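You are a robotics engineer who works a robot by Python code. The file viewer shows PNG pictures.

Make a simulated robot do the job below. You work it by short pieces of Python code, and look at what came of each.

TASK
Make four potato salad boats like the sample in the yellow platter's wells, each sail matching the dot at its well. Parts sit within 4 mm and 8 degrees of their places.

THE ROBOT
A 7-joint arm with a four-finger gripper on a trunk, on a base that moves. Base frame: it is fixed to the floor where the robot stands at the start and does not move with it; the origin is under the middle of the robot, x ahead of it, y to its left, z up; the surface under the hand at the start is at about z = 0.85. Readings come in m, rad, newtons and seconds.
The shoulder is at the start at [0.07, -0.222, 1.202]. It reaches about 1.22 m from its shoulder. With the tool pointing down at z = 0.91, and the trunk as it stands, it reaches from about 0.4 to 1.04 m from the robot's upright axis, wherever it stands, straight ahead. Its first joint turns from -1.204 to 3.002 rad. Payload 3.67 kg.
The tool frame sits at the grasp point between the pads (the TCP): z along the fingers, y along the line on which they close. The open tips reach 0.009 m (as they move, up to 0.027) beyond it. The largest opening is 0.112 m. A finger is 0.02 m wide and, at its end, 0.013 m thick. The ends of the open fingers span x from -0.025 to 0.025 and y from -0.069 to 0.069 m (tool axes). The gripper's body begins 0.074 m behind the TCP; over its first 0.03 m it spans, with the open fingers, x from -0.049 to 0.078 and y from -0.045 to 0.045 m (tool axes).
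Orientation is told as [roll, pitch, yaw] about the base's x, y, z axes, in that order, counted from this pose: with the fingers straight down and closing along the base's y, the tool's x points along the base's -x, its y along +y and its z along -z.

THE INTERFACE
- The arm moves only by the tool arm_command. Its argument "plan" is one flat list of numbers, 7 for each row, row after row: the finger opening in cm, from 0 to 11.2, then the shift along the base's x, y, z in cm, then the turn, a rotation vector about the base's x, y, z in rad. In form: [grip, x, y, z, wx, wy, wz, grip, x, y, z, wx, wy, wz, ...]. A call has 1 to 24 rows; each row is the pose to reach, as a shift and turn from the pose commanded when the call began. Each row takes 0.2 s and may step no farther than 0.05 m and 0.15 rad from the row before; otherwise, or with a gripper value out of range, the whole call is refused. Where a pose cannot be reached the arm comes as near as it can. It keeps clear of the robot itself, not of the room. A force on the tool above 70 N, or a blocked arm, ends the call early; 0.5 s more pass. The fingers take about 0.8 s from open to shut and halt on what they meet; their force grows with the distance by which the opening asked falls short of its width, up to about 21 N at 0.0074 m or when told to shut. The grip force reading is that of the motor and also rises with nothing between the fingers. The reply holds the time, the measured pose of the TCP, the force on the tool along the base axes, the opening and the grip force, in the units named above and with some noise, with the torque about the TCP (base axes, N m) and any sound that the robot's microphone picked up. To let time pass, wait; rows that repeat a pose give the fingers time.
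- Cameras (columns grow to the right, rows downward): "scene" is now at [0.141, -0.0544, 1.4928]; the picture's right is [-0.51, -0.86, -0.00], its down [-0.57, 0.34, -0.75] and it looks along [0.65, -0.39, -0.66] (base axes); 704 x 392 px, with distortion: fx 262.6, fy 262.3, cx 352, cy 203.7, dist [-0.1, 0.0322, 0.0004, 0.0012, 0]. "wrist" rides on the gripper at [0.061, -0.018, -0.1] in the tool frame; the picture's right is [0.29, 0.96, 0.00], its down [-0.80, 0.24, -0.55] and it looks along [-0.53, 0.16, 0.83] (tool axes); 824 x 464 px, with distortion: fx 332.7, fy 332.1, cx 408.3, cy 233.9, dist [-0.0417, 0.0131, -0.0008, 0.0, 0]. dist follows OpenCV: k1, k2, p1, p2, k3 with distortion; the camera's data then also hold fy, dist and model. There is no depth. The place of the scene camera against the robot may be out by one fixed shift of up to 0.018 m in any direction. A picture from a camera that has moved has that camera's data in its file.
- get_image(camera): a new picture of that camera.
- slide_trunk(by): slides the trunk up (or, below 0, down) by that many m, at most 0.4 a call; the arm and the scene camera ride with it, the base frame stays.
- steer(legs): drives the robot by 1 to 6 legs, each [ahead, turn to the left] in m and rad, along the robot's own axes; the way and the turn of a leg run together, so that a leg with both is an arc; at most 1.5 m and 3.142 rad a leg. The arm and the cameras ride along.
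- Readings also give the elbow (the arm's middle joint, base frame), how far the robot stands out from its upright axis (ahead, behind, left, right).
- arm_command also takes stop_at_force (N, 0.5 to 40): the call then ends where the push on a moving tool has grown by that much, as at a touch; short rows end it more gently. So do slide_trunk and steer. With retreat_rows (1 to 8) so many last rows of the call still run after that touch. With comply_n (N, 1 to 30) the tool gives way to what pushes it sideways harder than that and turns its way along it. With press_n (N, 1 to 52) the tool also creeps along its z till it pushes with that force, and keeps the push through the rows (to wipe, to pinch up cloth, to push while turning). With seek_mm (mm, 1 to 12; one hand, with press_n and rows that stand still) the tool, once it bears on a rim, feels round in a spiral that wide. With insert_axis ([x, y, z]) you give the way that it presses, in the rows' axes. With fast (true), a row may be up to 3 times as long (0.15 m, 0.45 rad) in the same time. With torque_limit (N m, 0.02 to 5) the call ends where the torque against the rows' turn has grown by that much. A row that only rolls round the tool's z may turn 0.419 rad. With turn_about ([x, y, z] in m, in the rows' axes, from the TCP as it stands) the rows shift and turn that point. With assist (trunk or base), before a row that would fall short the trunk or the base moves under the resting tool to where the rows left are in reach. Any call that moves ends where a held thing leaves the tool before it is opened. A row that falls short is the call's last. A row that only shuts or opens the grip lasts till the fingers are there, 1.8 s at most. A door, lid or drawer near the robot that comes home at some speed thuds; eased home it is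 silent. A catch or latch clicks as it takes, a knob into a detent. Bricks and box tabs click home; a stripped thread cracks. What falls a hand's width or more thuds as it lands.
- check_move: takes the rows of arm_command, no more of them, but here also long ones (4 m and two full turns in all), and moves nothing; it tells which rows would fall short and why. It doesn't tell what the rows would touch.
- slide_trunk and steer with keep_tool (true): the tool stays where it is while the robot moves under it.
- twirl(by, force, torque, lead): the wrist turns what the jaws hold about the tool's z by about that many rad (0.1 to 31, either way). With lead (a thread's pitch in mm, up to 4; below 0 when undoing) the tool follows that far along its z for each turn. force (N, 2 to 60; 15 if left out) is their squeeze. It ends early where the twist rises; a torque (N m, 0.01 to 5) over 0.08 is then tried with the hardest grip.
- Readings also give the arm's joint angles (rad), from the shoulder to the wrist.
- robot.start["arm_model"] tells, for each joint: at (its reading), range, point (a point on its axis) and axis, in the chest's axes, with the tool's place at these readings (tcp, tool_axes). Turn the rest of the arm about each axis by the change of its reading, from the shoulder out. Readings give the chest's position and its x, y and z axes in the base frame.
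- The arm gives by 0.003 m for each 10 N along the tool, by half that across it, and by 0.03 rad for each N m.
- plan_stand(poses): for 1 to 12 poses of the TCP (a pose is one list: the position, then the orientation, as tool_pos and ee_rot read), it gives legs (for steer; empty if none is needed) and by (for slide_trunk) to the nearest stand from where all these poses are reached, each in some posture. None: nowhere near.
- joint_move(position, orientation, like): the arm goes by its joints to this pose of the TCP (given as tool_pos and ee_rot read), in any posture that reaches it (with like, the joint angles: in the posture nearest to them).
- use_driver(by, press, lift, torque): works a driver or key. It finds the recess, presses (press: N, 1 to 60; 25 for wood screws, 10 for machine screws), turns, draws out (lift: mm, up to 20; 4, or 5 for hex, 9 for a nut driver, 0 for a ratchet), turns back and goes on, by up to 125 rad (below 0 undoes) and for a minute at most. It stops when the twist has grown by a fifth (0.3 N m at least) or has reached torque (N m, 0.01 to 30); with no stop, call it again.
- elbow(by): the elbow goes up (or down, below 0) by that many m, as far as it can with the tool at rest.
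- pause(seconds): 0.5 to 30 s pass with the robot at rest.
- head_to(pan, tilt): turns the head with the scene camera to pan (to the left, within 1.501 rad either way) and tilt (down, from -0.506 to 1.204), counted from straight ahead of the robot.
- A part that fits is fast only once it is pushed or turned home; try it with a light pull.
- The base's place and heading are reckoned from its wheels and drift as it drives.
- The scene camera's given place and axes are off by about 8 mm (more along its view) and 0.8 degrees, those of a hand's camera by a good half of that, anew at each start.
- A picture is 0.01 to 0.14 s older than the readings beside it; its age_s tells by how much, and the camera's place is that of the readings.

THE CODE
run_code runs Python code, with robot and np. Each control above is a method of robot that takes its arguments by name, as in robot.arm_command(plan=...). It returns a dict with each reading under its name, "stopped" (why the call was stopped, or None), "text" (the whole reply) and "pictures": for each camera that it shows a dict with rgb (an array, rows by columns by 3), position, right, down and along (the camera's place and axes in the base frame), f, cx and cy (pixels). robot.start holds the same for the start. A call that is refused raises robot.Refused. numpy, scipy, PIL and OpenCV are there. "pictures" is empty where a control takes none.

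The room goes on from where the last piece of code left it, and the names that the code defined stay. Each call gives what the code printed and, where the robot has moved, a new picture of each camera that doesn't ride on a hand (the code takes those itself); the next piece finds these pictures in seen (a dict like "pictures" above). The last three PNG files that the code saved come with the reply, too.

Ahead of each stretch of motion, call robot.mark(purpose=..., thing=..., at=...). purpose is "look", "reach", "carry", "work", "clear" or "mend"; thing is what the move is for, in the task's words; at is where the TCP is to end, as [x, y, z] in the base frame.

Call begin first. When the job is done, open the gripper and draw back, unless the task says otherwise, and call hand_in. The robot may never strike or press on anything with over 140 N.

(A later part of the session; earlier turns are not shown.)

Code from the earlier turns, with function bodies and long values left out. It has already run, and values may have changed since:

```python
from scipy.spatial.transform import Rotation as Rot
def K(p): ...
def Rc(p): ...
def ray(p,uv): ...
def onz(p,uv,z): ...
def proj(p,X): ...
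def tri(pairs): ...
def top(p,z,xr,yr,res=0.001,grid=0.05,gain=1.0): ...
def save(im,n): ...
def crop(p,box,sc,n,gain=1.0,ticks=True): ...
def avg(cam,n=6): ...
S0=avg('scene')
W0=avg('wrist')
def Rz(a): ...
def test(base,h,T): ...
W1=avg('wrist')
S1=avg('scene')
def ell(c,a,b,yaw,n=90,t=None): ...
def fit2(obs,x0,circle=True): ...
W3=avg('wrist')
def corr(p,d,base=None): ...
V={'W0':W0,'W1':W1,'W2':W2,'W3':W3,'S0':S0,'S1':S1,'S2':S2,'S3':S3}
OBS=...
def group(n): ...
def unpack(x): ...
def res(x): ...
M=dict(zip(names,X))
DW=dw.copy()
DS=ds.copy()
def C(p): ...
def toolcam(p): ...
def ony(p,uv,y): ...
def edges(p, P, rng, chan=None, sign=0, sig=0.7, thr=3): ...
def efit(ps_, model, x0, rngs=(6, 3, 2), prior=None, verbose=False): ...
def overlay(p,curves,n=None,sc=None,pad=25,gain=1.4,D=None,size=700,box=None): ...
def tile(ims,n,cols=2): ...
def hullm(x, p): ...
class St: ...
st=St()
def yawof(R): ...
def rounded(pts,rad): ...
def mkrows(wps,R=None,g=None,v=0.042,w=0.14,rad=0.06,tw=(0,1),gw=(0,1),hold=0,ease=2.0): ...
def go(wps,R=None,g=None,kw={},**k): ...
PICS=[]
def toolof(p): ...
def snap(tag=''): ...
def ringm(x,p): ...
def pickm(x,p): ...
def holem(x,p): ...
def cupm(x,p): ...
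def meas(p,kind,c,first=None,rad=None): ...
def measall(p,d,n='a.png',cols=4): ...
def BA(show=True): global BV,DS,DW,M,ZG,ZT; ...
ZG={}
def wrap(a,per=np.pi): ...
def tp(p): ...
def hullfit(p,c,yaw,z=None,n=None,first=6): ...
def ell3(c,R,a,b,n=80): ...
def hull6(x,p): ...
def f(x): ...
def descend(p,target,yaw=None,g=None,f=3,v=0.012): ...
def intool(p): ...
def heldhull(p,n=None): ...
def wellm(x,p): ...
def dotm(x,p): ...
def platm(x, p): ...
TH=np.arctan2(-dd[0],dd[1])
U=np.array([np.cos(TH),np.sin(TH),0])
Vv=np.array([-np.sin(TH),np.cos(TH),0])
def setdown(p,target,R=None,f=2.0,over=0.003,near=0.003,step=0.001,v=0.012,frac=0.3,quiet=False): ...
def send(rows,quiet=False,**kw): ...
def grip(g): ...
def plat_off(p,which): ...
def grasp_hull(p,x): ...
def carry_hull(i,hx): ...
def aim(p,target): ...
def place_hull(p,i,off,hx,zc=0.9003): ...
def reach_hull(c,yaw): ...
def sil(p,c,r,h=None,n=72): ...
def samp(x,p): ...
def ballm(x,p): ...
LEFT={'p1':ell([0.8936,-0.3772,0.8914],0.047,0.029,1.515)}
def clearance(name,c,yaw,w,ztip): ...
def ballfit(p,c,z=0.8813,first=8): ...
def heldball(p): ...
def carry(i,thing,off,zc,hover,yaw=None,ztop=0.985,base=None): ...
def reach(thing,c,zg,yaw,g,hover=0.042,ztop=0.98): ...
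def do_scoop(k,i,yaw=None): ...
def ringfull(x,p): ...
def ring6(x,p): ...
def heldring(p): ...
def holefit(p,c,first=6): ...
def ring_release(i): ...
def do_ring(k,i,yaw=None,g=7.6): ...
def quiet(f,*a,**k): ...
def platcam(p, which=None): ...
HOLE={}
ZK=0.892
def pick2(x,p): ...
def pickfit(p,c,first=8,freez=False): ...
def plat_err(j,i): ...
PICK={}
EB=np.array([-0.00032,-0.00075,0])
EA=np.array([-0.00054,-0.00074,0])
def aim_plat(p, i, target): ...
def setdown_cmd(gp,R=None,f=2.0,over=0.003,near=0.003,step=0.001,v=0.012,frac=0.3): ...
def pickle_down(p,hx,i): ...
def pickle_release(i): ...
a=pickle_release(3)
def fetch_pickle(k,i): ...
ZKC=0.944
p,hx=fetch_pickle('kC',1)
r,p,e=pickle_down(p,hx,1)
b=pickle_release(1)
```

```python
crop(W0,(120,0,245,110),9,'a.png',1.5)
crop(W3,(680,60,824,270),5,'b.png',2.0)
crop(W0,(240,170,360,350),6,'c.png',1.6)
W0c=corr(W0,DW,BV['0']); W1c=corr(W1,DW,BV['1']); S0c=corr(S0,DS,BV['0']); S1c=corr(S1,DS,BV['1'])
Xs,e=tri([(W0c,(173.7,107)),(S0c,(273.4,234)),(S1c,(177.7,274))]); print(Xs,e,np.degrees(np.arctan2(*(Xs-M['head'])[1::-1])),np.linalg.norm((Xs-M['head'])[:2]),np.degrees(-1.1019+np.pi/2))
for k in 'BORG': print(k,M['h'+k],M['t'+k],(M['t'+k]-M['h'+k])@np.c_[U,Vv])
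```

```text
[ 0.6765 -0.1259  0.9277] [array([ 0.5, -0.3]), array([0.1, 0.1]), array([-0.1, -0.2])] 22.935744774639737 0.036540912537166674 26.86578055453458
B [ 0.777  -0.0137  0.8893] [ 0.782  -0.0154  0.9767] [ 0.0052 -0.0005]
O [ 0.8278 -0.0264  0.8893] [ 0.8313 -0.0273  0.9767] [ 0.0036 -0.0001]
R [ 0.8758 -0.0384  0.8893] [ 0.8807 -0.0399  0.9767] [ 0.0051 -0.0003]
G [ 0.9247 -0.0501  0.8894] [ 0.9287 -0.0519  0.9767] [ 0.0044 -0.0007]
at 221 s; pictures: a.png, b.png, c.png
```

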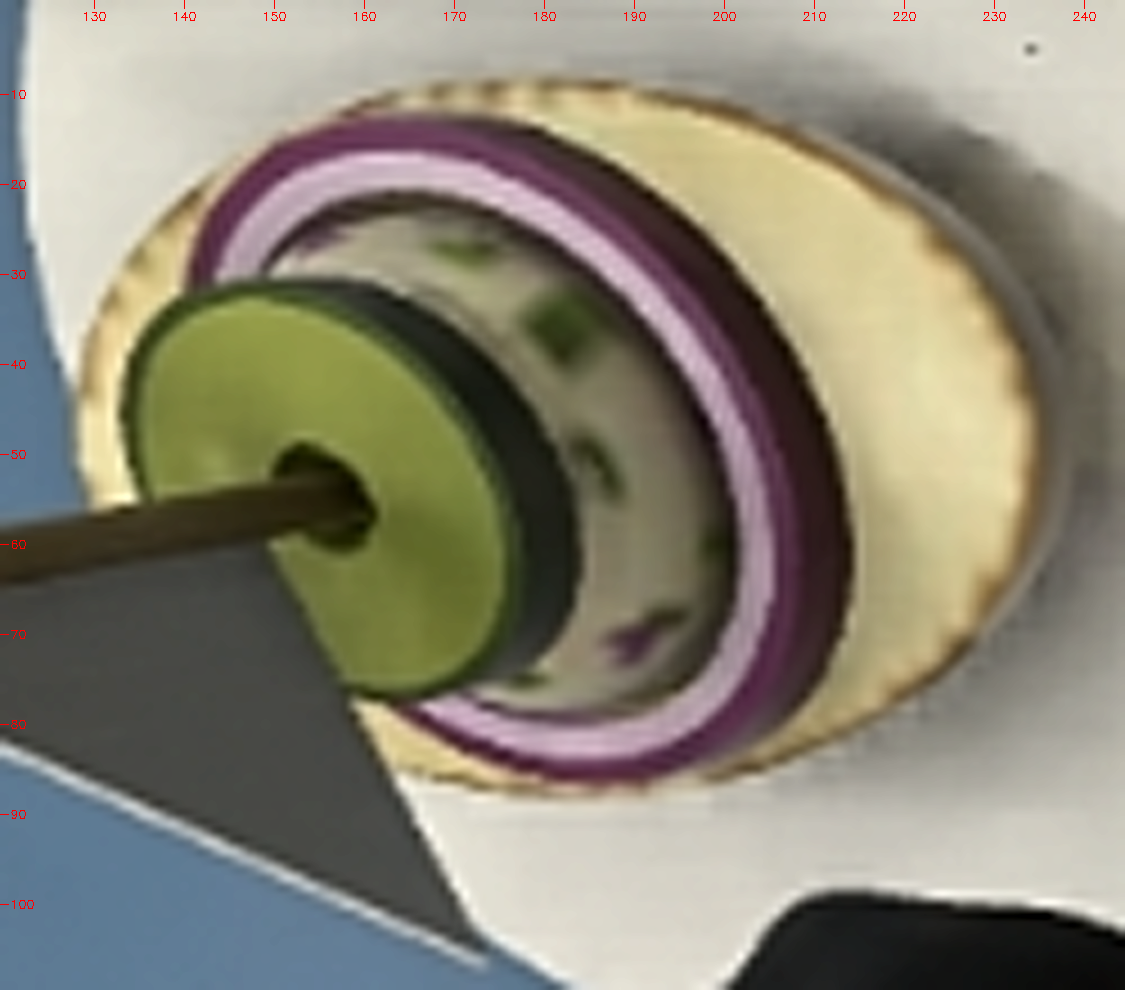

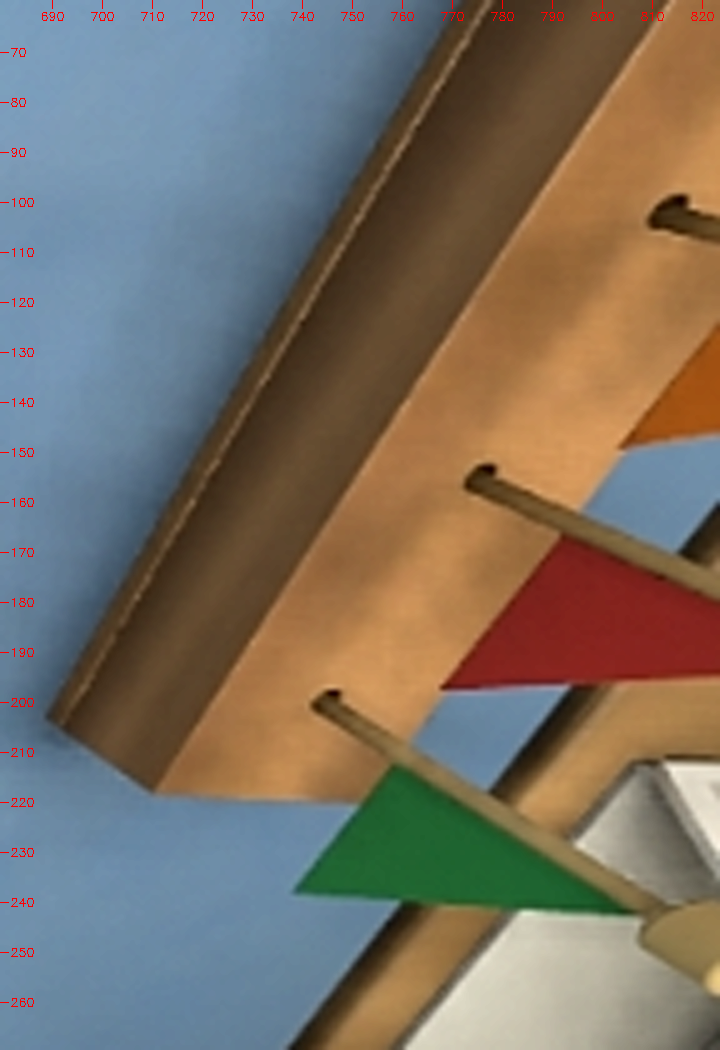

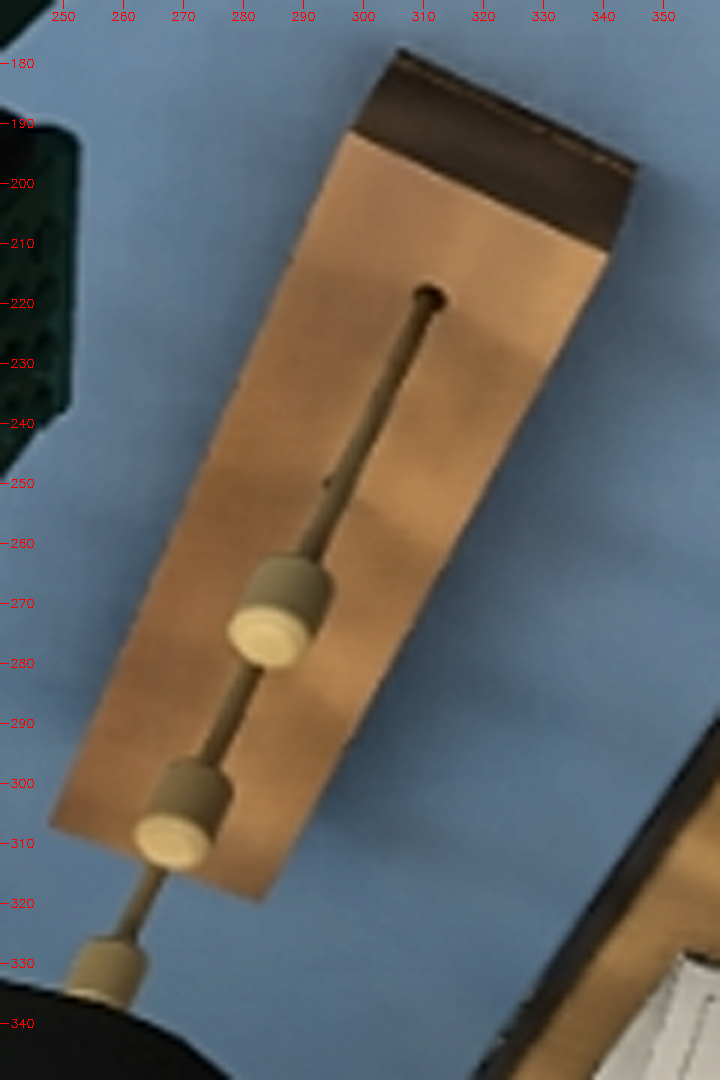

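```python
def chk(seq):
    rows=[]
    for pos,y in seq: rows+=[3.0,*((np.array(pos)-st.p)*100),0,0,y-yawof(st.R)]
    return robot.check_move(plan=[float(v) for v in rows])['text']
for k,i in (('B',2),('O',4),('R',1),('G',3)):
    t_=M['t'+k]; w=HOLE[i]
    print(k,chk([([t_[0],t_[1],1.06],TH+np.pi/2),([t_[0],t_[1],0.99],TH+np.pi/2),([t_[0],t_[1],1.08],TH+np.pi/2),([w[0],w[1],1.08],TH+np.pi-0.02),([w[0],w[1],1.015],TH+np.pi-0.02)])[:300])
# head size from the first two wrist views
for p,a,b in ((W1c,(475.5,183),(494.5,188)),):
    P=onz(p,[a,b],0.992); print(np.linalg.norm(P[0]-P[1]))
def headm(x,p): return [(ell(x[:3],x[3],x[3],0,40),None,0,None)]
crop(W0,(45,45,110,95),12,'a.png',1.6); crop(W1,(465,165,505,205),18,'b.png',1.6);
```

```text
B every row is in reach
O every row is in reach
R every row is in reach
G every row is in reach
0.013854994219938601
at 221 s; pictures: scene, a.png, b.png
```

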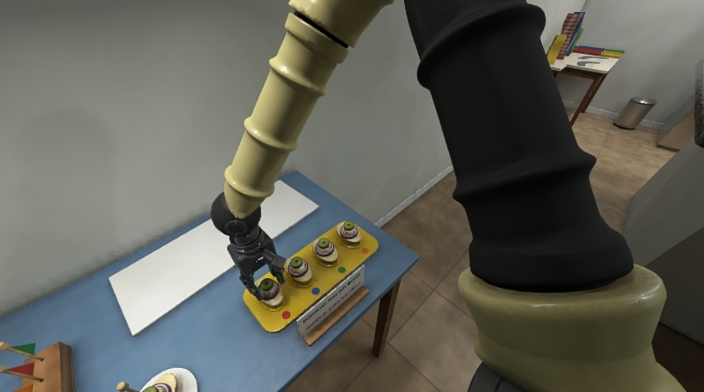

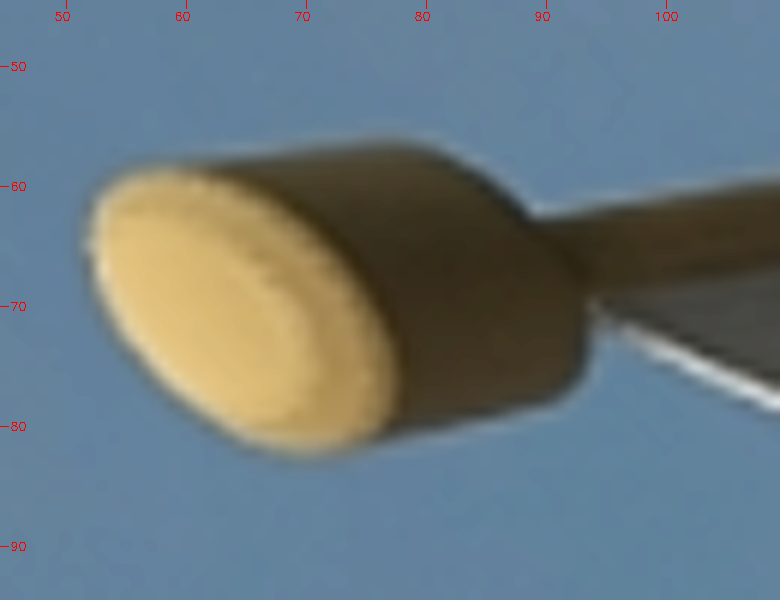

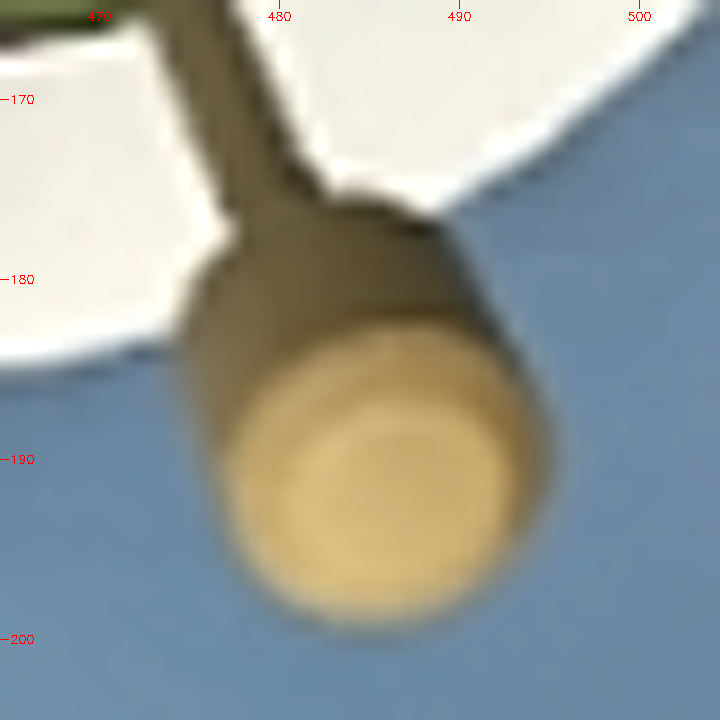

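```python
YP=TH+np.pi/2; OFFH=np.array([-0.015,0,0]); ZHD=0.9767; ZG_=0.9895
def reach_sail(k,name,ztop=1.062):
    c=M['h'+k]-Rz(YP)@OFFH
    robot.mark(purpose='reach',thing=name+' sail',at=[c[0],c[1],ZG_])
    go([[st.p[0],st.p[1],ztop],[c[0],c[1],ztop],[c[0],c[1],1.024]],YP,3.2,rad=0.04,tw=(0.15,0.88),gw=(0.3,0.6),v=0.04)
    p=snap(name+' hover'); crop(p,(0,0,824,464),1.8,'a.png',1.5); return p
p=reach_sail('O','orange')
```

```text
t 224.7 n 18 cmd [ 0.8314 -0.0118  1.024 ] 1.329 got [0.8305, -0.012, 1.0246] [0.002, -0.003, 1.327] F [0.8, -0.6, -0.2] w 0.0323 0.0  []
pic 76 orange hover tool from cam [ 0.8315 -0.0121  1.0253] [ 0.0001 -0.0013  1.3282]
at 225 s; pictures: scene, a.png
```

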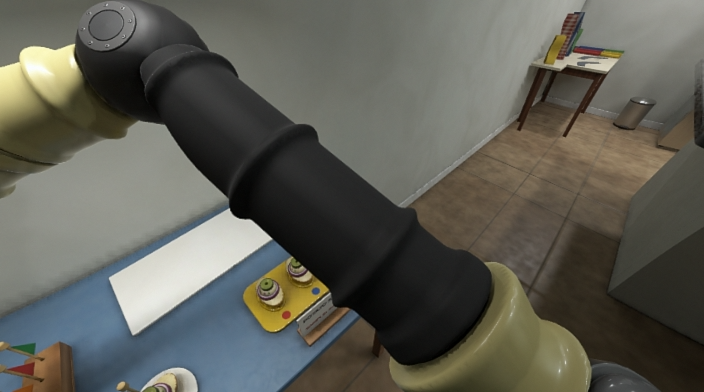

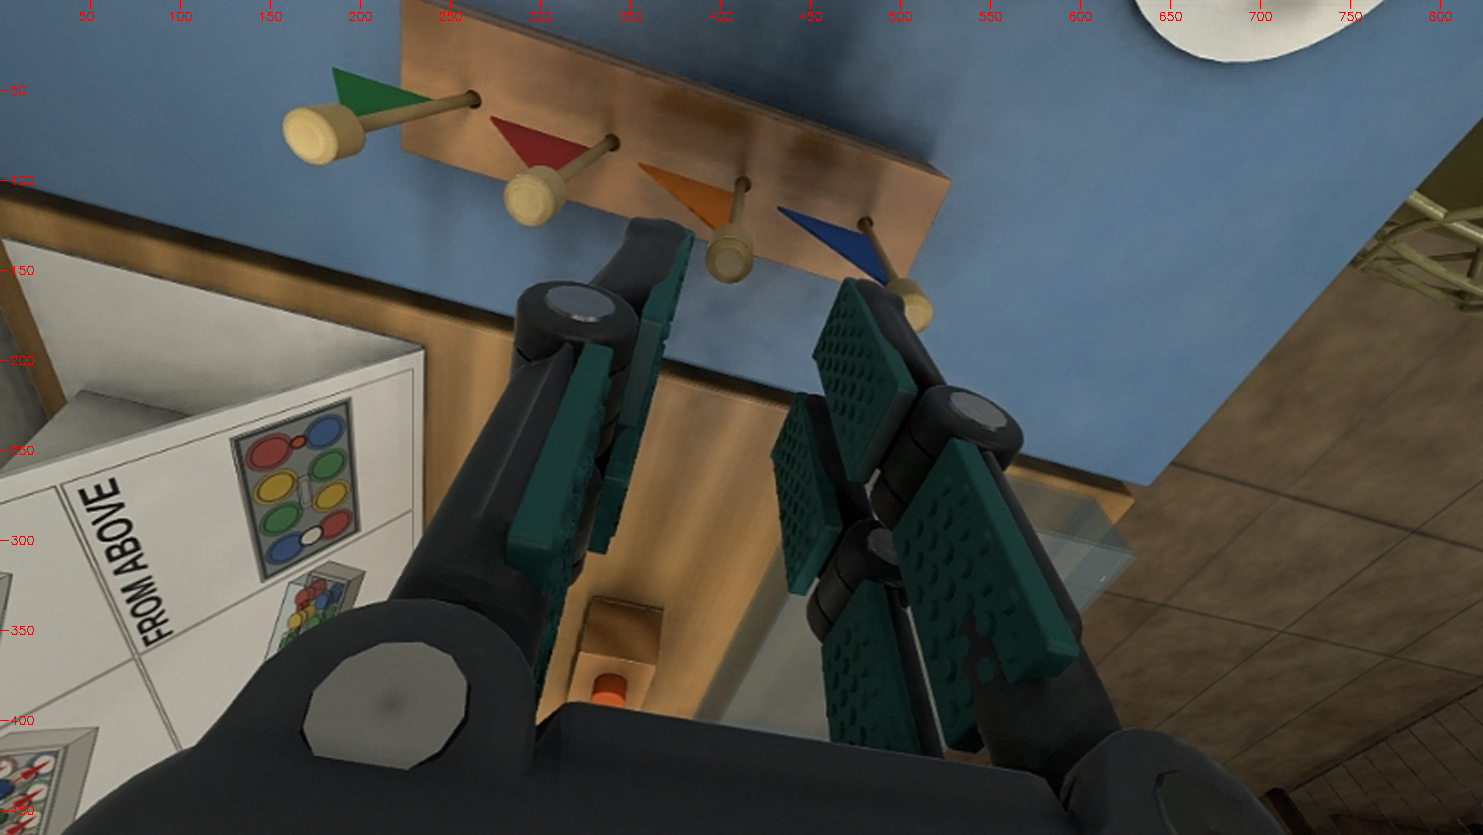

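```python
crop(p,(145,20,350,135),7,'a.png',1.7); crop(p,(340,75,530,190),7.5,'b.png',1.7);
```

```text
at 225 s; pictures: a.png, b.png
```

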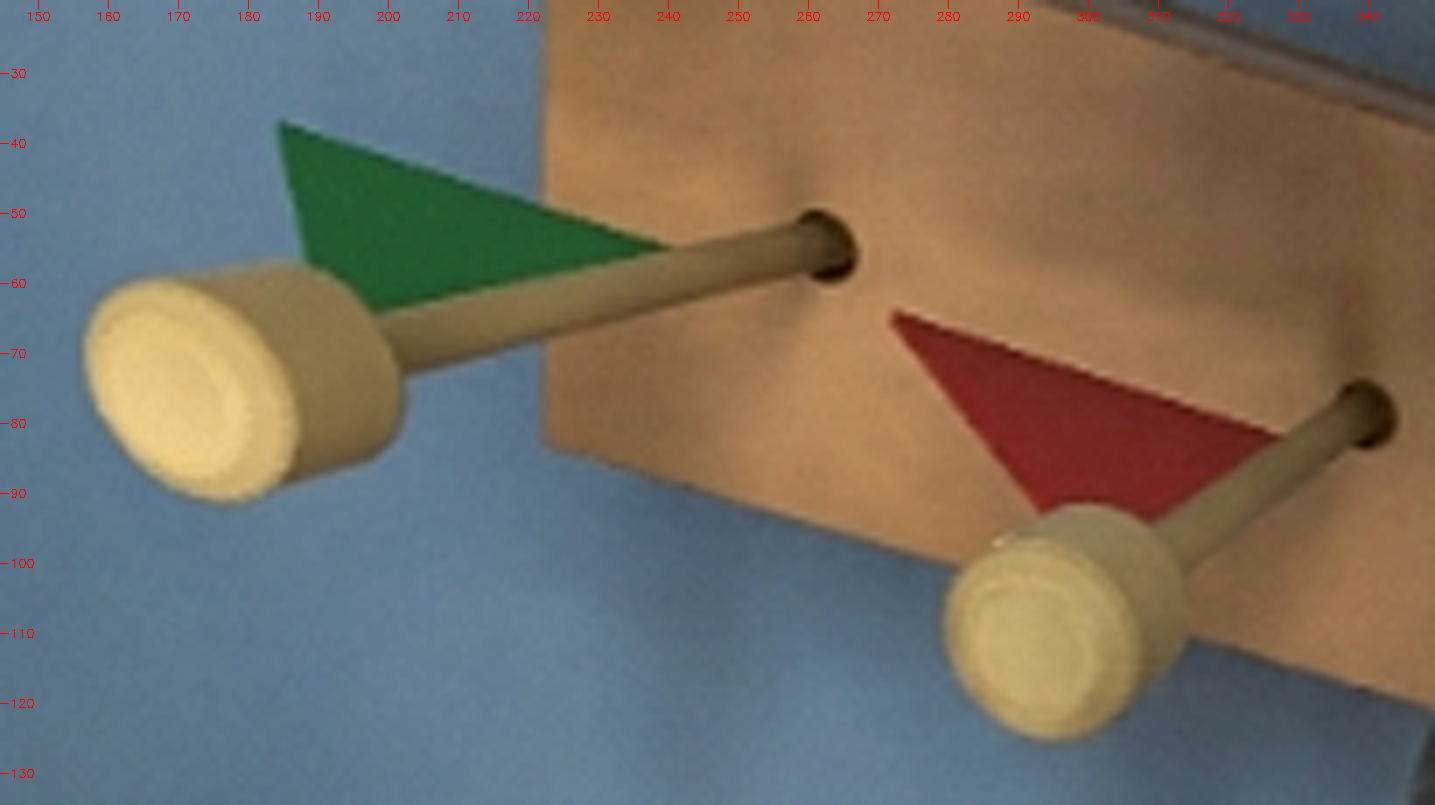

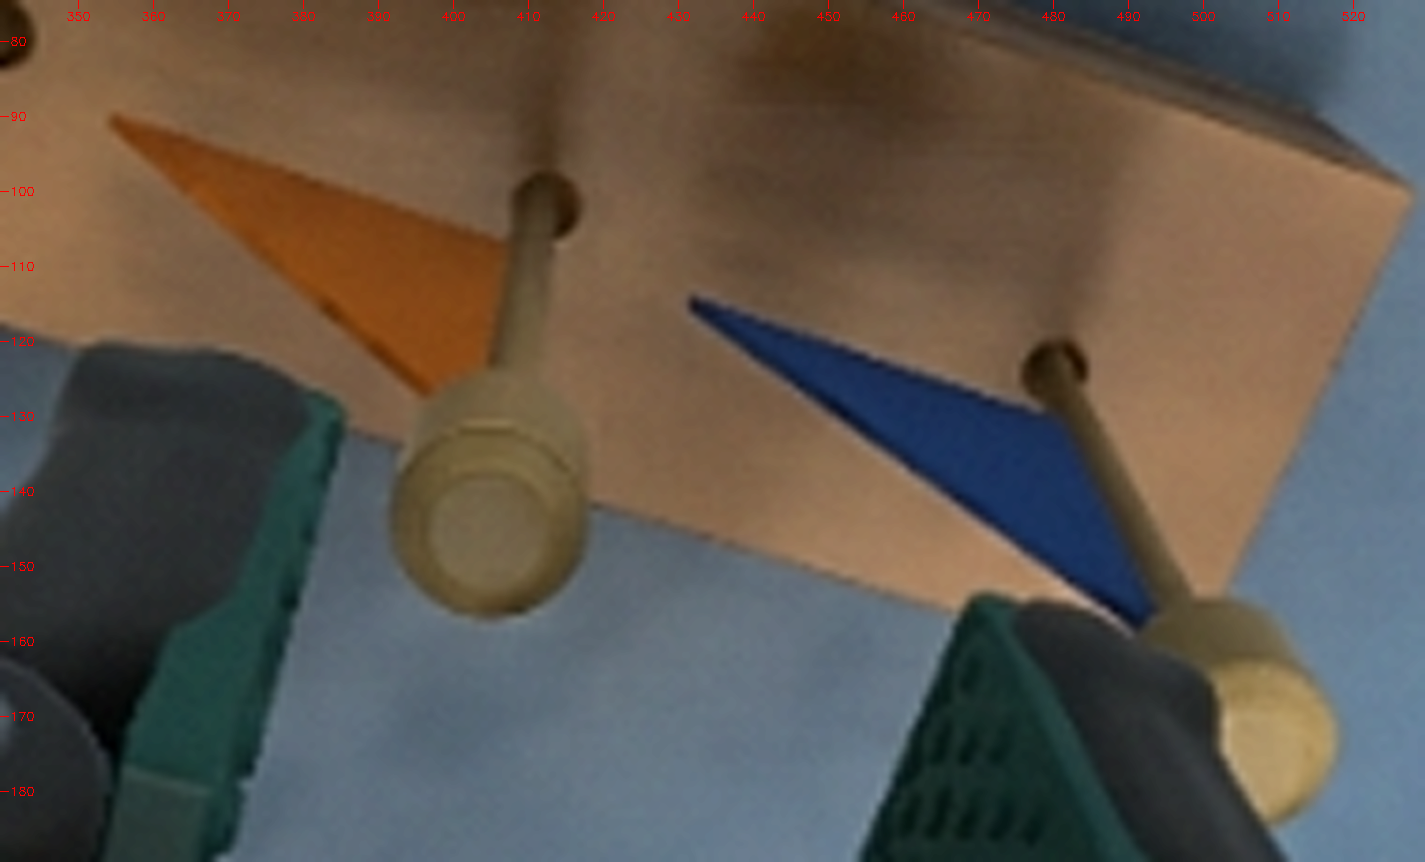

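```python
V['P76']=PICS[76]
OBS['P76']=dict(hG=(262,54.7),hR=(339,78.6),hO=(412.3,101.8),hB=(480.2,123.8),tG=(169.5,75.8),tR=(292,112),tO=(404.6,145.6),tB=(507.5,175))
DW0,M0=DW.copy(),dict(M)
BA(False)
for k in 'BORG': print(k,M['h'+k],M['t'+k],(M['t'+k]-M['h'+k])@np.c_[U,Vv])
zh,zt=ZG['h'],ZG['t']; DW,M=DW0,M0
pc=C(PICS[76]); RH={};RTP={}
for k,tip in zip('GROB',[(184,36.5),(271.5,63.7),(354,89.7),(431,114)]):
    RH[k]=onz(pc,OBS['P76']['h'+k],zh); RTP[k]=onz(pc,OBS['P76']['t'+k],zt); s_=onz(pc,tip,zt-0.0735); base=RH[k]+(RTP[k]-RH[k])*(0.015/(zt-zh))
    print(k,RH[k],RTP[k],(RTP[k]-RH[k])@np.c_[U,Vv],'sail',np.degrees(np.arctan2(*(s_-base)[1::-1])-TH).round(1),np.linalg.norm((s_-base)[:2]).round(4))
print(np.diff([RH[k] for k in 'BORG'],axis=0)@U,np.diff([RTP[k] for k in 'BORG'],axis=0)@U)
print('head dia',np.linalg.norm(onz(pc,(391.3,143),zt-0.002)-onz(pc,(417.7,143),zt-0.002)),'hole',np.linalg.norm(onz(pc,(407.7,102),zh)-onz(pc,(417,102),zh)),'shaft',np.linalg.norm(onz(pc,(405.8,118),0.935)-onz(pc,(412.7,118),0.935)))
```

```text
DW [-0.0004 -0.002   0.001  -0.0093 -0.0029 -0.0001] +- [0.0002 0.0015 0.0023 0.0016 0.0013 0.0014]
DS [ 0.0015  0.0005  0.0046 -0.0186 -0.0078 -0.0039] rms 0.6695702477723542
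fing [0.0249 0.0051 0.0004 0.0063 0.0188] [0.1122, 0.0724]
{'t': 0.9766, 'b': 0.8613, 's': 0.8976, 'p': 0.8912, 'r': 0.8718, 'h': 0.888, 'k': 0.8714, 'sg': 0.956, 'd': 0.8637}
B [ 0.7809 -0.0125  0.8879] [ 0.784  -0.0137  0.9766] [ 0.0033 -0.0004]
O [ 0.8296 -0.0251  0.888 ] [ 0.8336 -0.0256  0.9766] [0.0041 0.0005]
R [ 0.878  -0.0374  0.888 ] [ 0.8827 -0.0382  0.9766] [0.0047 0.0003]
G [ 0.9263 -0.0495  0.8881] [ 0.9314 -0.0508  0.9766] [0.0052 0.    ]
G [ 0.9272 -0.0494  0.888 ] [ 0.9323 -0.0505  0.9766] [0.0053 0.0002] sail -0.3 0.0384
R [ 0.879  -0.0373  0.888 ] [ 0.8835 -0.038   0.9766] [0.0045 0.0005] sail -0.0 0.0377
O [ 0.8302 -0.0251  0.888 ] [ 0.8344 -0.0254  0.9766] [0.0041 0.0007] sail 0.3 0.0373
B [ 0.7818 -0.0129  0.888 ] [ 0.7847 -0.0137  0.9766] [ 0.0029 -0.0001] sail 0.5 0.0367
[0.0499 0.0503 0.0497] [0.0511 0.0507 0.0504]
head dia 0.012065825864710585 hole 0.0062937900802505775 shaft 0.003832564551932481
at 225 s; pictures: none, as the robot has not moved
```

```python
t,Rt=tp(p); tg=RH['O']-Rt@OFFH; tg[2]=ZG_
r=descend(p,tg,f=2.5); assert not r['stopped']
r=grip(0.55)
p=snap('orange held'); crop(p,(280,40,540,250),5.5,'a.png',1.8); print(r['torque'])
```

```text
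t 226.6 n 4 cmd [ 0.8338 -0.0102  0.9895] 1.329 got [0.8344, -0.0118, 0.9908] [0.002, -0.003, 1.326] F [0.5, 0.7, -0.2] w 0.0323 0.1  []
t 227.4 n 1 cmd [ 0.8338 -0.0102  0.9895] 1.329 got [0.834, -0.0119, 0.9901] [0.002, -0.003, 1.326] F [0.7, -0.5, 0.5] w 0.0118 14.0  []
pic 77 orange held tool from cam [ 0.8356 -0.0102  0.991 ] [ 0.0002 -0.0013  1.3256]
[0.0, -0.01, -0.01]
at 227 s; pictures: scene, a.png
```

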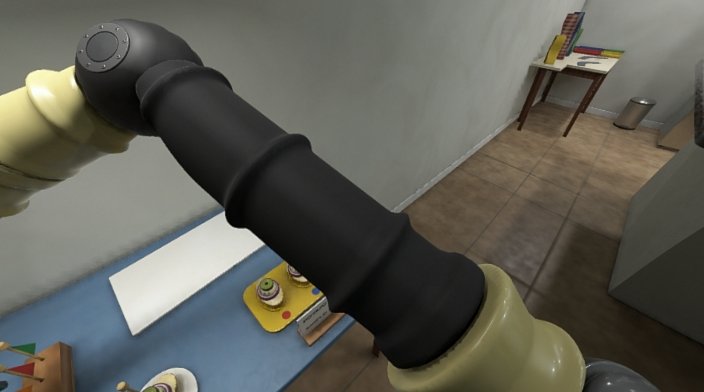

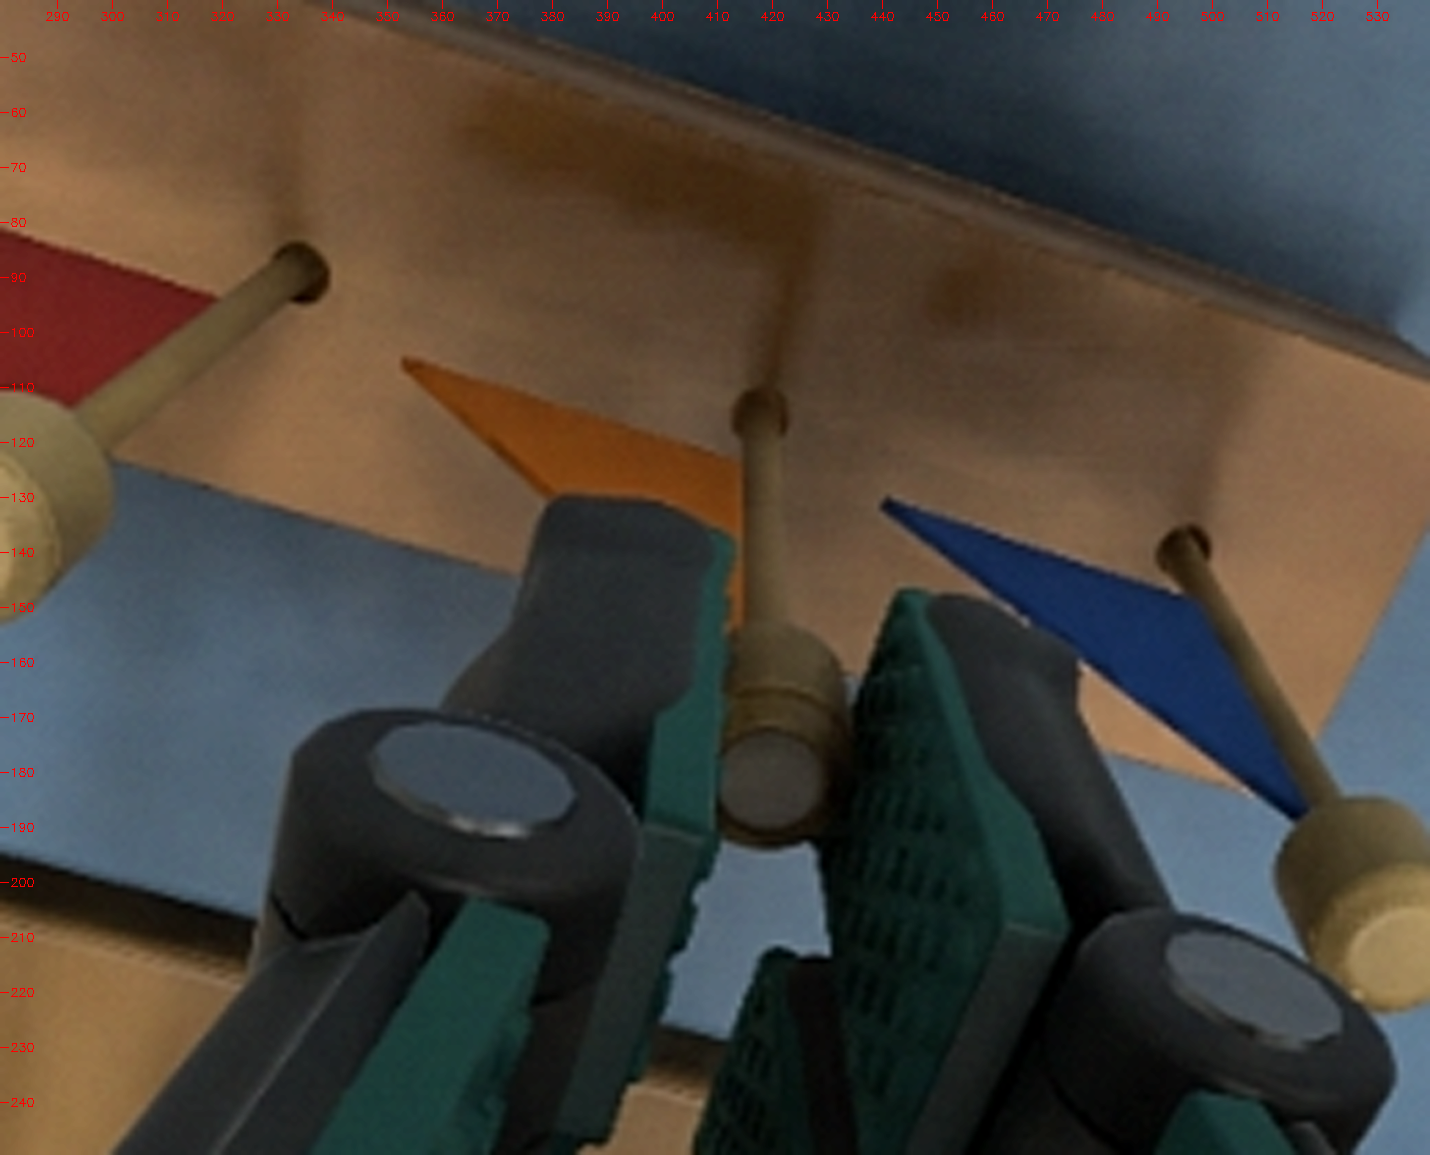

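```python
robot.mark(purpose='carry',thing='orange sail',at=[HOLE[4][0]-0.015*U[0],HOLE[4][1]-0.015*U[1],1.017])
r=go([st.p+[0,0,0.046]],v=0.012,ease=1.0,kw=dict(stop_at_force=5))
p=snap('orange out'); crop(p,(330,60,500,210),8,'a.png',1.8);
```

```text
t 229.8 n 5 cmd [ 0.8338 -0.0102  1.0355] 1.329 got [0.8333, -0.0113, 1.036] [0.002, -0.003, 1.326] F [0.8, 0.2, -0.6] w 0.0118 14.1  []
pic 78 orange out tool from cam [ 0.8356 -0.0109  1.0367] [ 0.0011 -0.0026  1.3257]
at 230 s; pictures: scene, a.png
```

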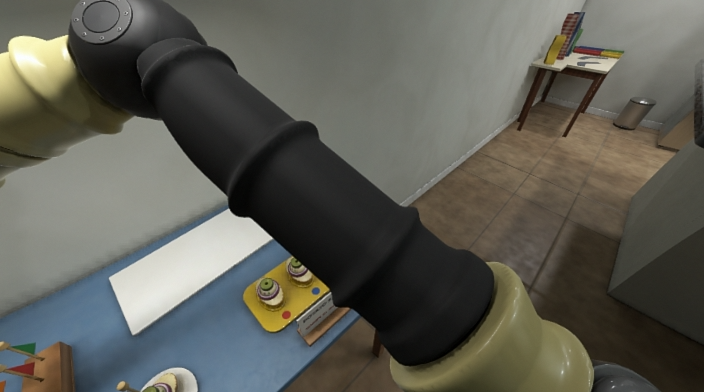

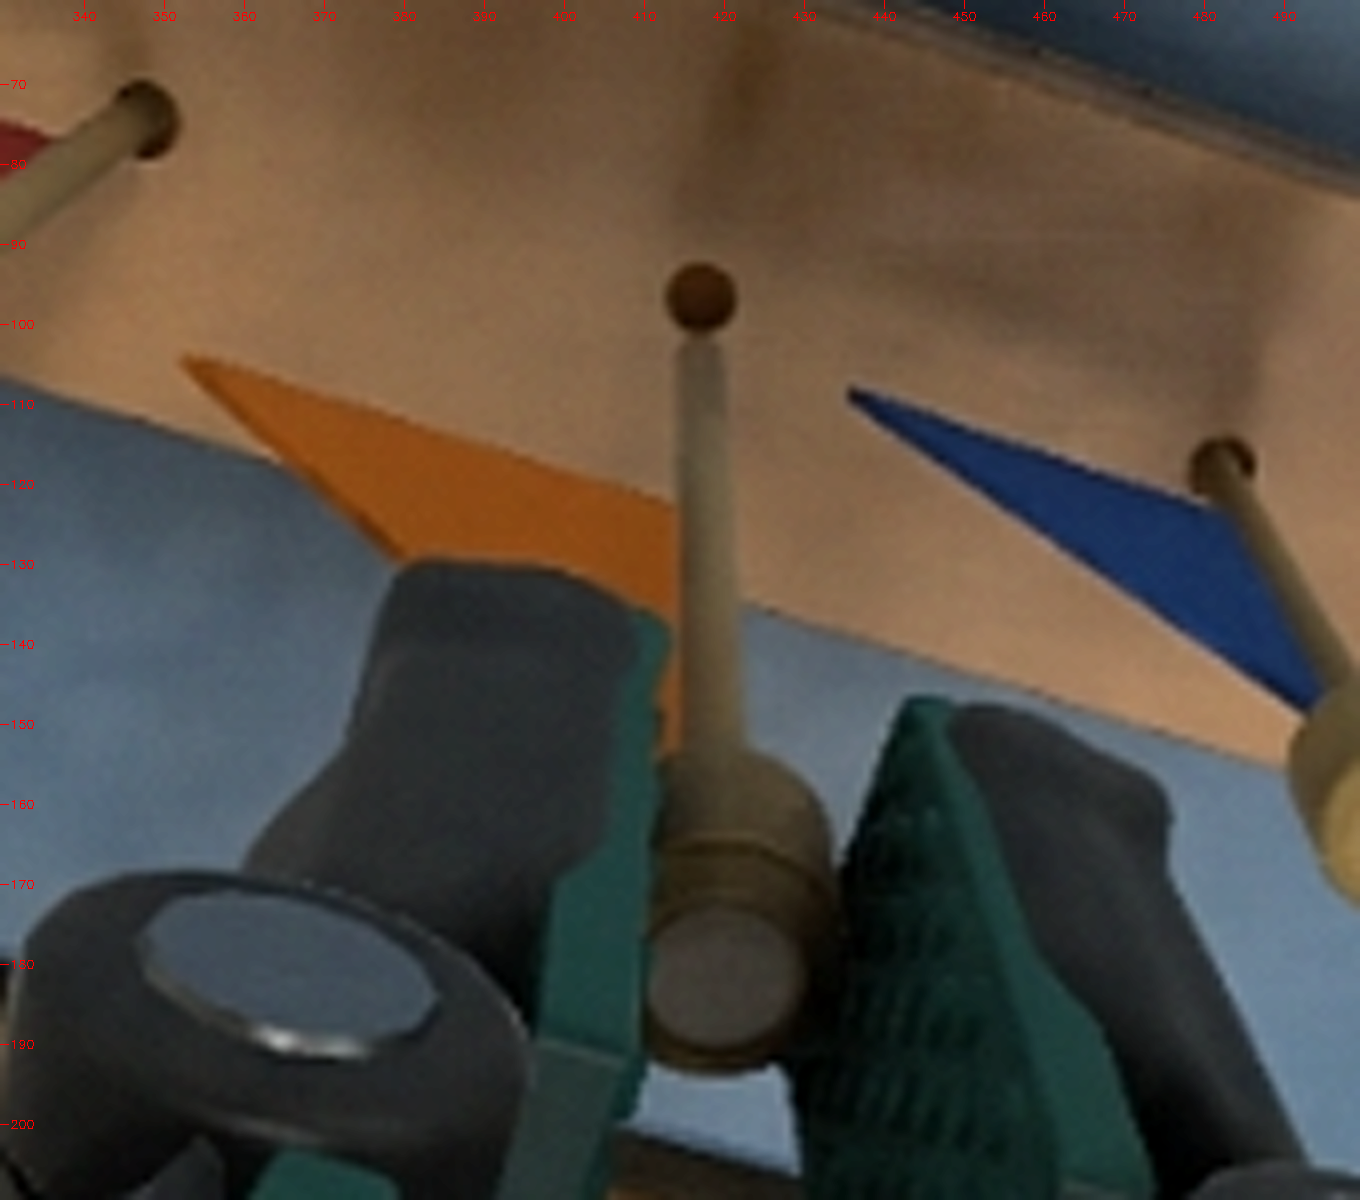

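```python
q=intool(PICS[78]); zt77=(0.991+0.9901+0.9908)/3
hd=onz(q,(420,181.5),0.9766-zt77); hl=onz(q,(417.7,115.2),0.888-zt77); print(hd,hl)
for Lz in (0.105,0.11,0.115,0.12,0.125): 
    z=hd[2]-Lz; print(Lz,proj(q,hd+(hl-hd)*Lz/(hd[2]-hl[2])),proj(q,[hd[0],hd[1],z]),onz(q,(417,103),z))
print('hole now',onz(q,(417,96.5),0.888-1.0362))
s_=onz(q,(352,104),hd[2]-0.072); b_=hd+(hl-hd)*0.072/(hd[2]-hl[2]); print(s_,b_,np.degrees(np.arctan2(*(s_-b_)[1::-1])),np.linalg.norm((s_-b_)[:2]))
crop(PICS[78],(405,85,430,125),25,'a.png',2.0);
```

```text
[-0.0126  0.0003 -0.014 ] [-0.0139  0.0009 -0.1026]
0.105 [417.4495 108.0435] [415.5635 110.1825] [-0.017  -0.0002 -0.119 ]
0.11 [417.3794 106.0438] [415.4425 108.2476] [-0.016   0.0002 -0.124 ]
0.115 [417.312  104.1206] [415.326  106.3869] [-0.0149  0.0007 -0.129 ]
0.12 [417.2471 102.2697] [415.214  104.5965] [-0.0139  0.0011 -0.134 ]
0.125 [417.1845 100.487 ] [415.1061 102.8723] [-0.0129  0.0015 -0.139 ]
hole now [-0.0152  0.001  -0.1482]
[-0.0134 -0.036  -0.086 ] [-0.0137  0.0008 -0.086 ] -89.5672951421973 0.03675074015773229
at 230 s; pictures: a.png
```

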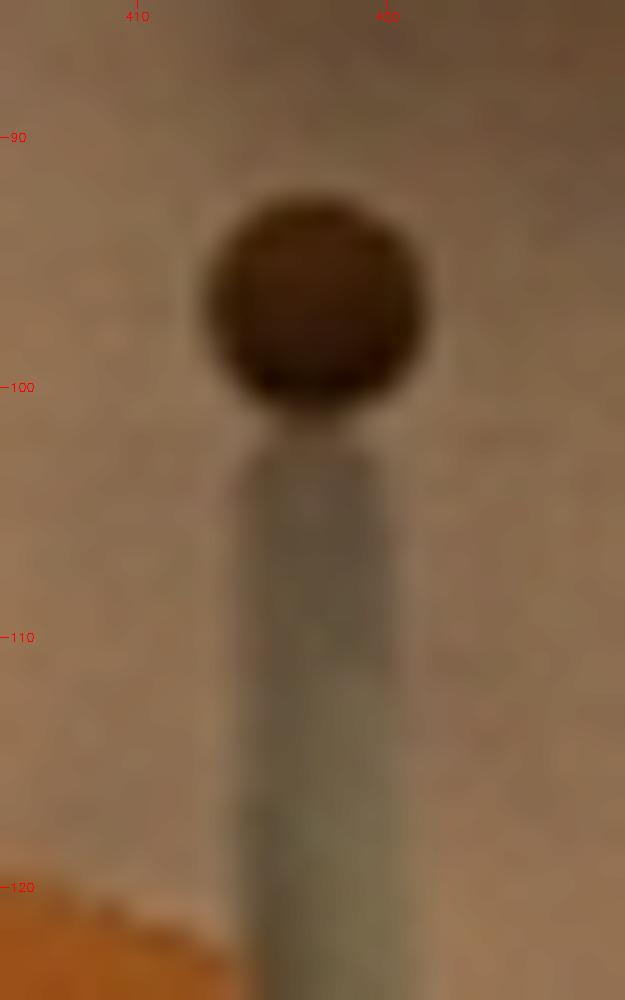

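```python
HY={1:-0.255,2:-0.250,3:-0.250,4:-0.256}
def pick_pose(hd,hl,sail_az,i):
    ax=(hd-hl)/np.linalg.norm(hd-hl); tip=hd-ax*0.119
    yaw=HY[i]+np.pi/2-0.017-sail_az
    rv=np.cross(ax,[0,0,1]); R=Rz(yaw)@Rot.from_rotvec(rv).as_matrix()
    return R,tip,ax
def carry_sail(i,R,tip,via=None):
    tgt=0.6*HOLE[i]+0.4*PICK[i]; c=tgt-R@tip-EA; zh=0.9243+0.010-tip[2]
    wps=[[st.p[0],st.p[1],1.095]]+([[*via,1.095]] if via is not None else [])+[[c[0],c[1],1.095],[c[0],c[1],zh]]
    go(wps,R,rad=0.05,tw=(0.15,0.88),v=0.036)
    p=snap('sail over %d'%i); crop(p,(0,0,824,464),1.5,'a.png',1.4); crop(p,(360,50,480,160),9,'b.png',2.0); return p
R4,tip,ax=pick_pose(hd,hl,np.radians(-89.6),4); print(tip,ax,yawof(R4))
p=carry_sail(4,R4,tip)
```

```text
[-0.0144  0.0011 -0.133 ] [ 0.0152 -0.0071  0.9999] 2.86166514020854
Traceback (most recent call last):
  File "code68", line 14, in <module>
    p=carry_sail(4,R4,tip)
  File "code68", line 11, in carry_sail
    go(wps,R,rad=0.05,tw=(0.15,0.88),v=0.036)
    ~~^^^^^^^^^^^^^^^^^^^^^^^^^^^^^^^^^^^^^^^
  File "code14", line 36, in go
    def go(wps,R=None,g=None,kw={},**k): return send(mkrows(wps,R,g,**k),**kw)
                                                ~~~~^^^^^^^^^^^^^^^^^^^^^^^^^^
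  File "code30", line 5, in send
    rows=np.array(rows,float); r=robot.arm_command(plan=[float(v) for v in rows.ravel()],**kw)
                                 ~~~~~~~~~~~~~~~~~^^^^^^^^^^^^^^^^^^^^^^^^^^^^^^^^^^^^^^^^^^^^
Refused: plan must be a list of 7 to 168 entries
at 230 s; pictures: none, as the robot has not moved
```

```python
def carry_sail(i,R,tip,via=None):
    tgt=0.6*HOLE[i]+0.4*PICK[i]; c=tgt-R@tip-EA; zh=0.9243+0.011-tip[2]
    wps=[[st.p[0],st.p[1],1.10]]+([[*via,1.10]] if via is not None else [])+[[c[0],c[1],1.10],[c[0],c[1],zh]]
    go(wps,R,rad=0.05,tw=(0.15,0.88),v=0.040,ease=2.5)
    p=snap('sail over %d'%i); crop(p,(0,0,824,464),1.5,'a.png',1.4); crop(p,(360,50,480,160),9,'b.png',2.0); return p
p=carry_sail(4,R4,tip)
```

```text
t 235.4 n 23 cmd [ 0.5425 -0.7011  1.0683] 2.862 got [0.5435, -0.7003, 1.0685] [-0.007, -0.013, 2.864] F [0.5, 0.0, -0.3] w 0.0118 14.0  []
pic 79 sail over 4 tool from cam [ 0.5436 -0.7008  1.0679] [-0.0042 -0.0141  2.8617]
at 235 s; pictures: scene, a.png, b.png
```

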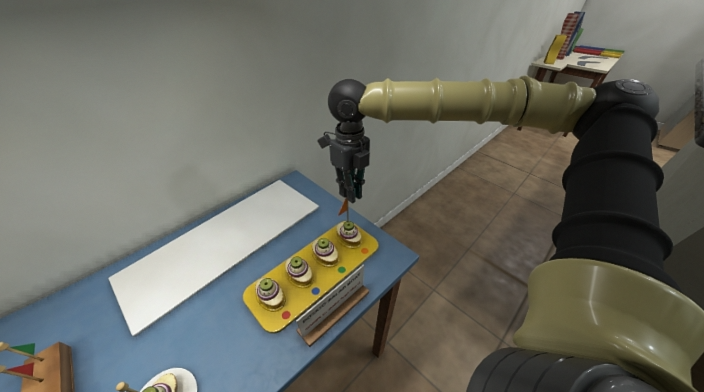

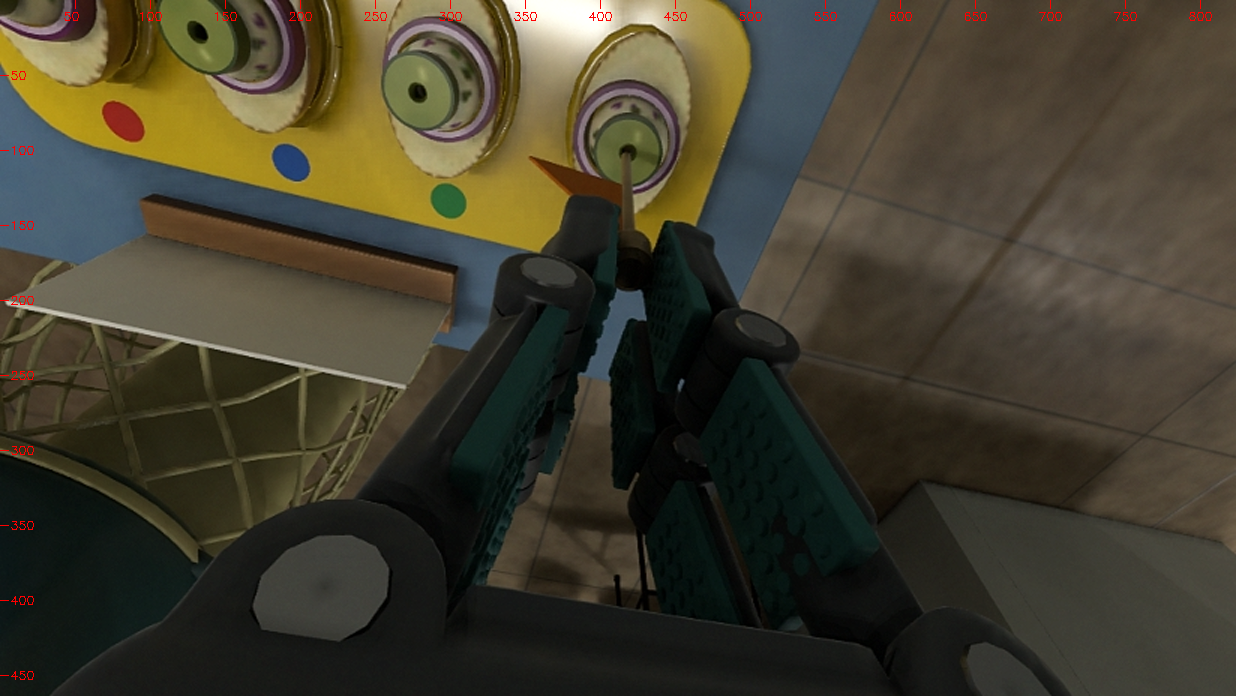

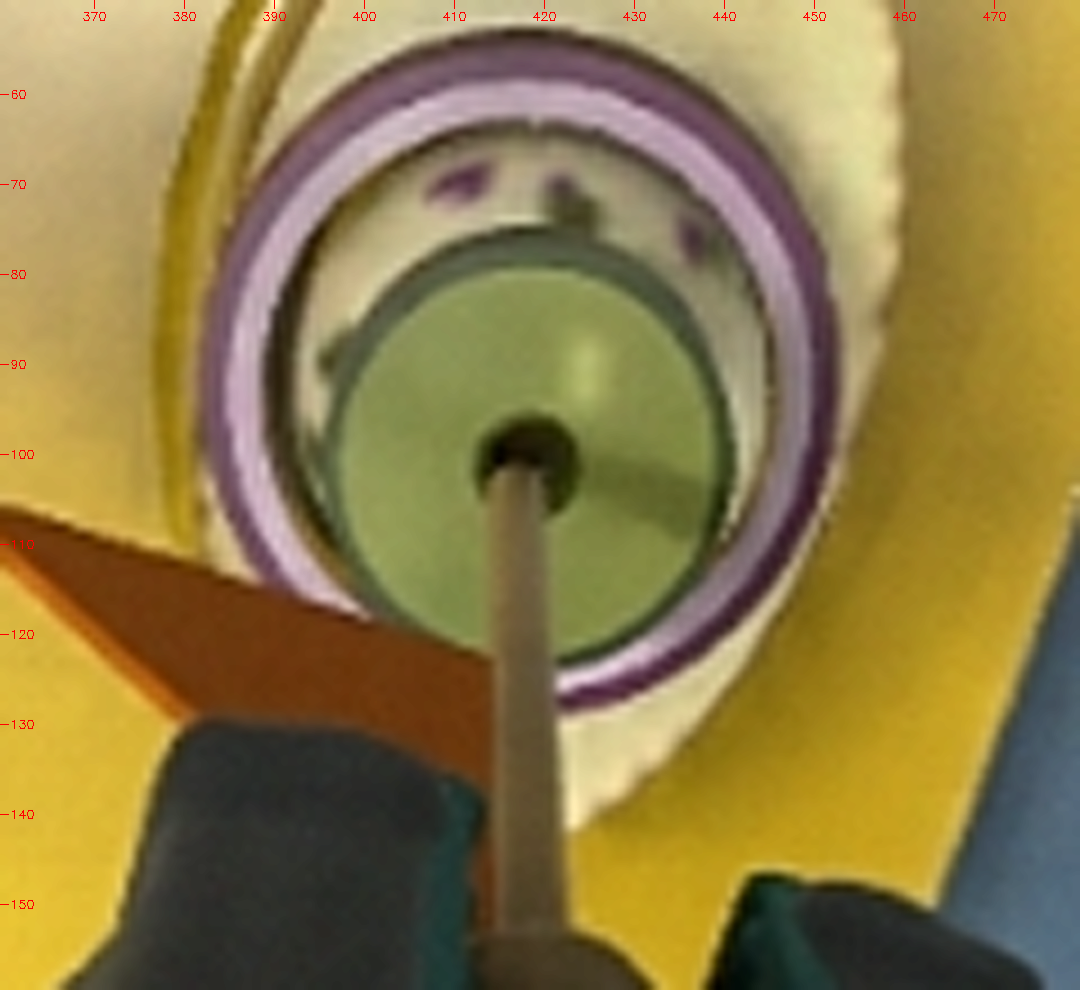

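```python
print(st.r['elbow'],st.r['joint angles'])
def pick_err(p,i,tip):
    pc=C(p); x,q,D=efit(pc,lambda x,p:[(ell(x[:3],x[3],x[3],0,70),[0.8,.8,-1.2],-1,None)],[*PICK[i][:2],0.9243,0.0144],(6,4,2.5,2),prior=[1,1,1e-6,0.0005])
    t,Rt=tp(p); T=t+Rt@tip; goal=x[:3]+0.6*(HOLE[i]-PICK[i])
    print('pickle',x,q,'vs map',(x[:2]-PICK[i][:2])*1000,'tip',T,'goal-tip',(goal-T)[:2]*1000,'tip px',proj(pc,T))
    return (goal-T)*[1,1,0],overlay(pc,[ell(x[:3],x[3],x[3],0,70),ell(T-Rt@ax*-0.005,0.002,0.002,0,12),T[None],ell(x[:3],0.004,0.004,0,20)],size=900,pad=15,gain=2.0)
e,a=pick_err(p,4,tip); save(a,'a.png')
s=robot.get_image(camera='scene')['pictures']['scene']; crop(s,(325,185,380,250),16,'b.png',1.3);
```

```text
[0.0966, -0.8763, 1.3086] [2.079, 1.147, 1.166, 2.135, -1.353, -1.524, -2.423]
pickle [ 0.5538 -0.7057  0.9243  0.0144] (70, 0.09) vs map [ 0.0588 -0.5658] tip [ 0.5555 -0.7048  0.9347] goal-tip [-1.5572 -1.1411] tip px [417.2345 102.6556]
at 235 s; pictures: a.png, b.png
```

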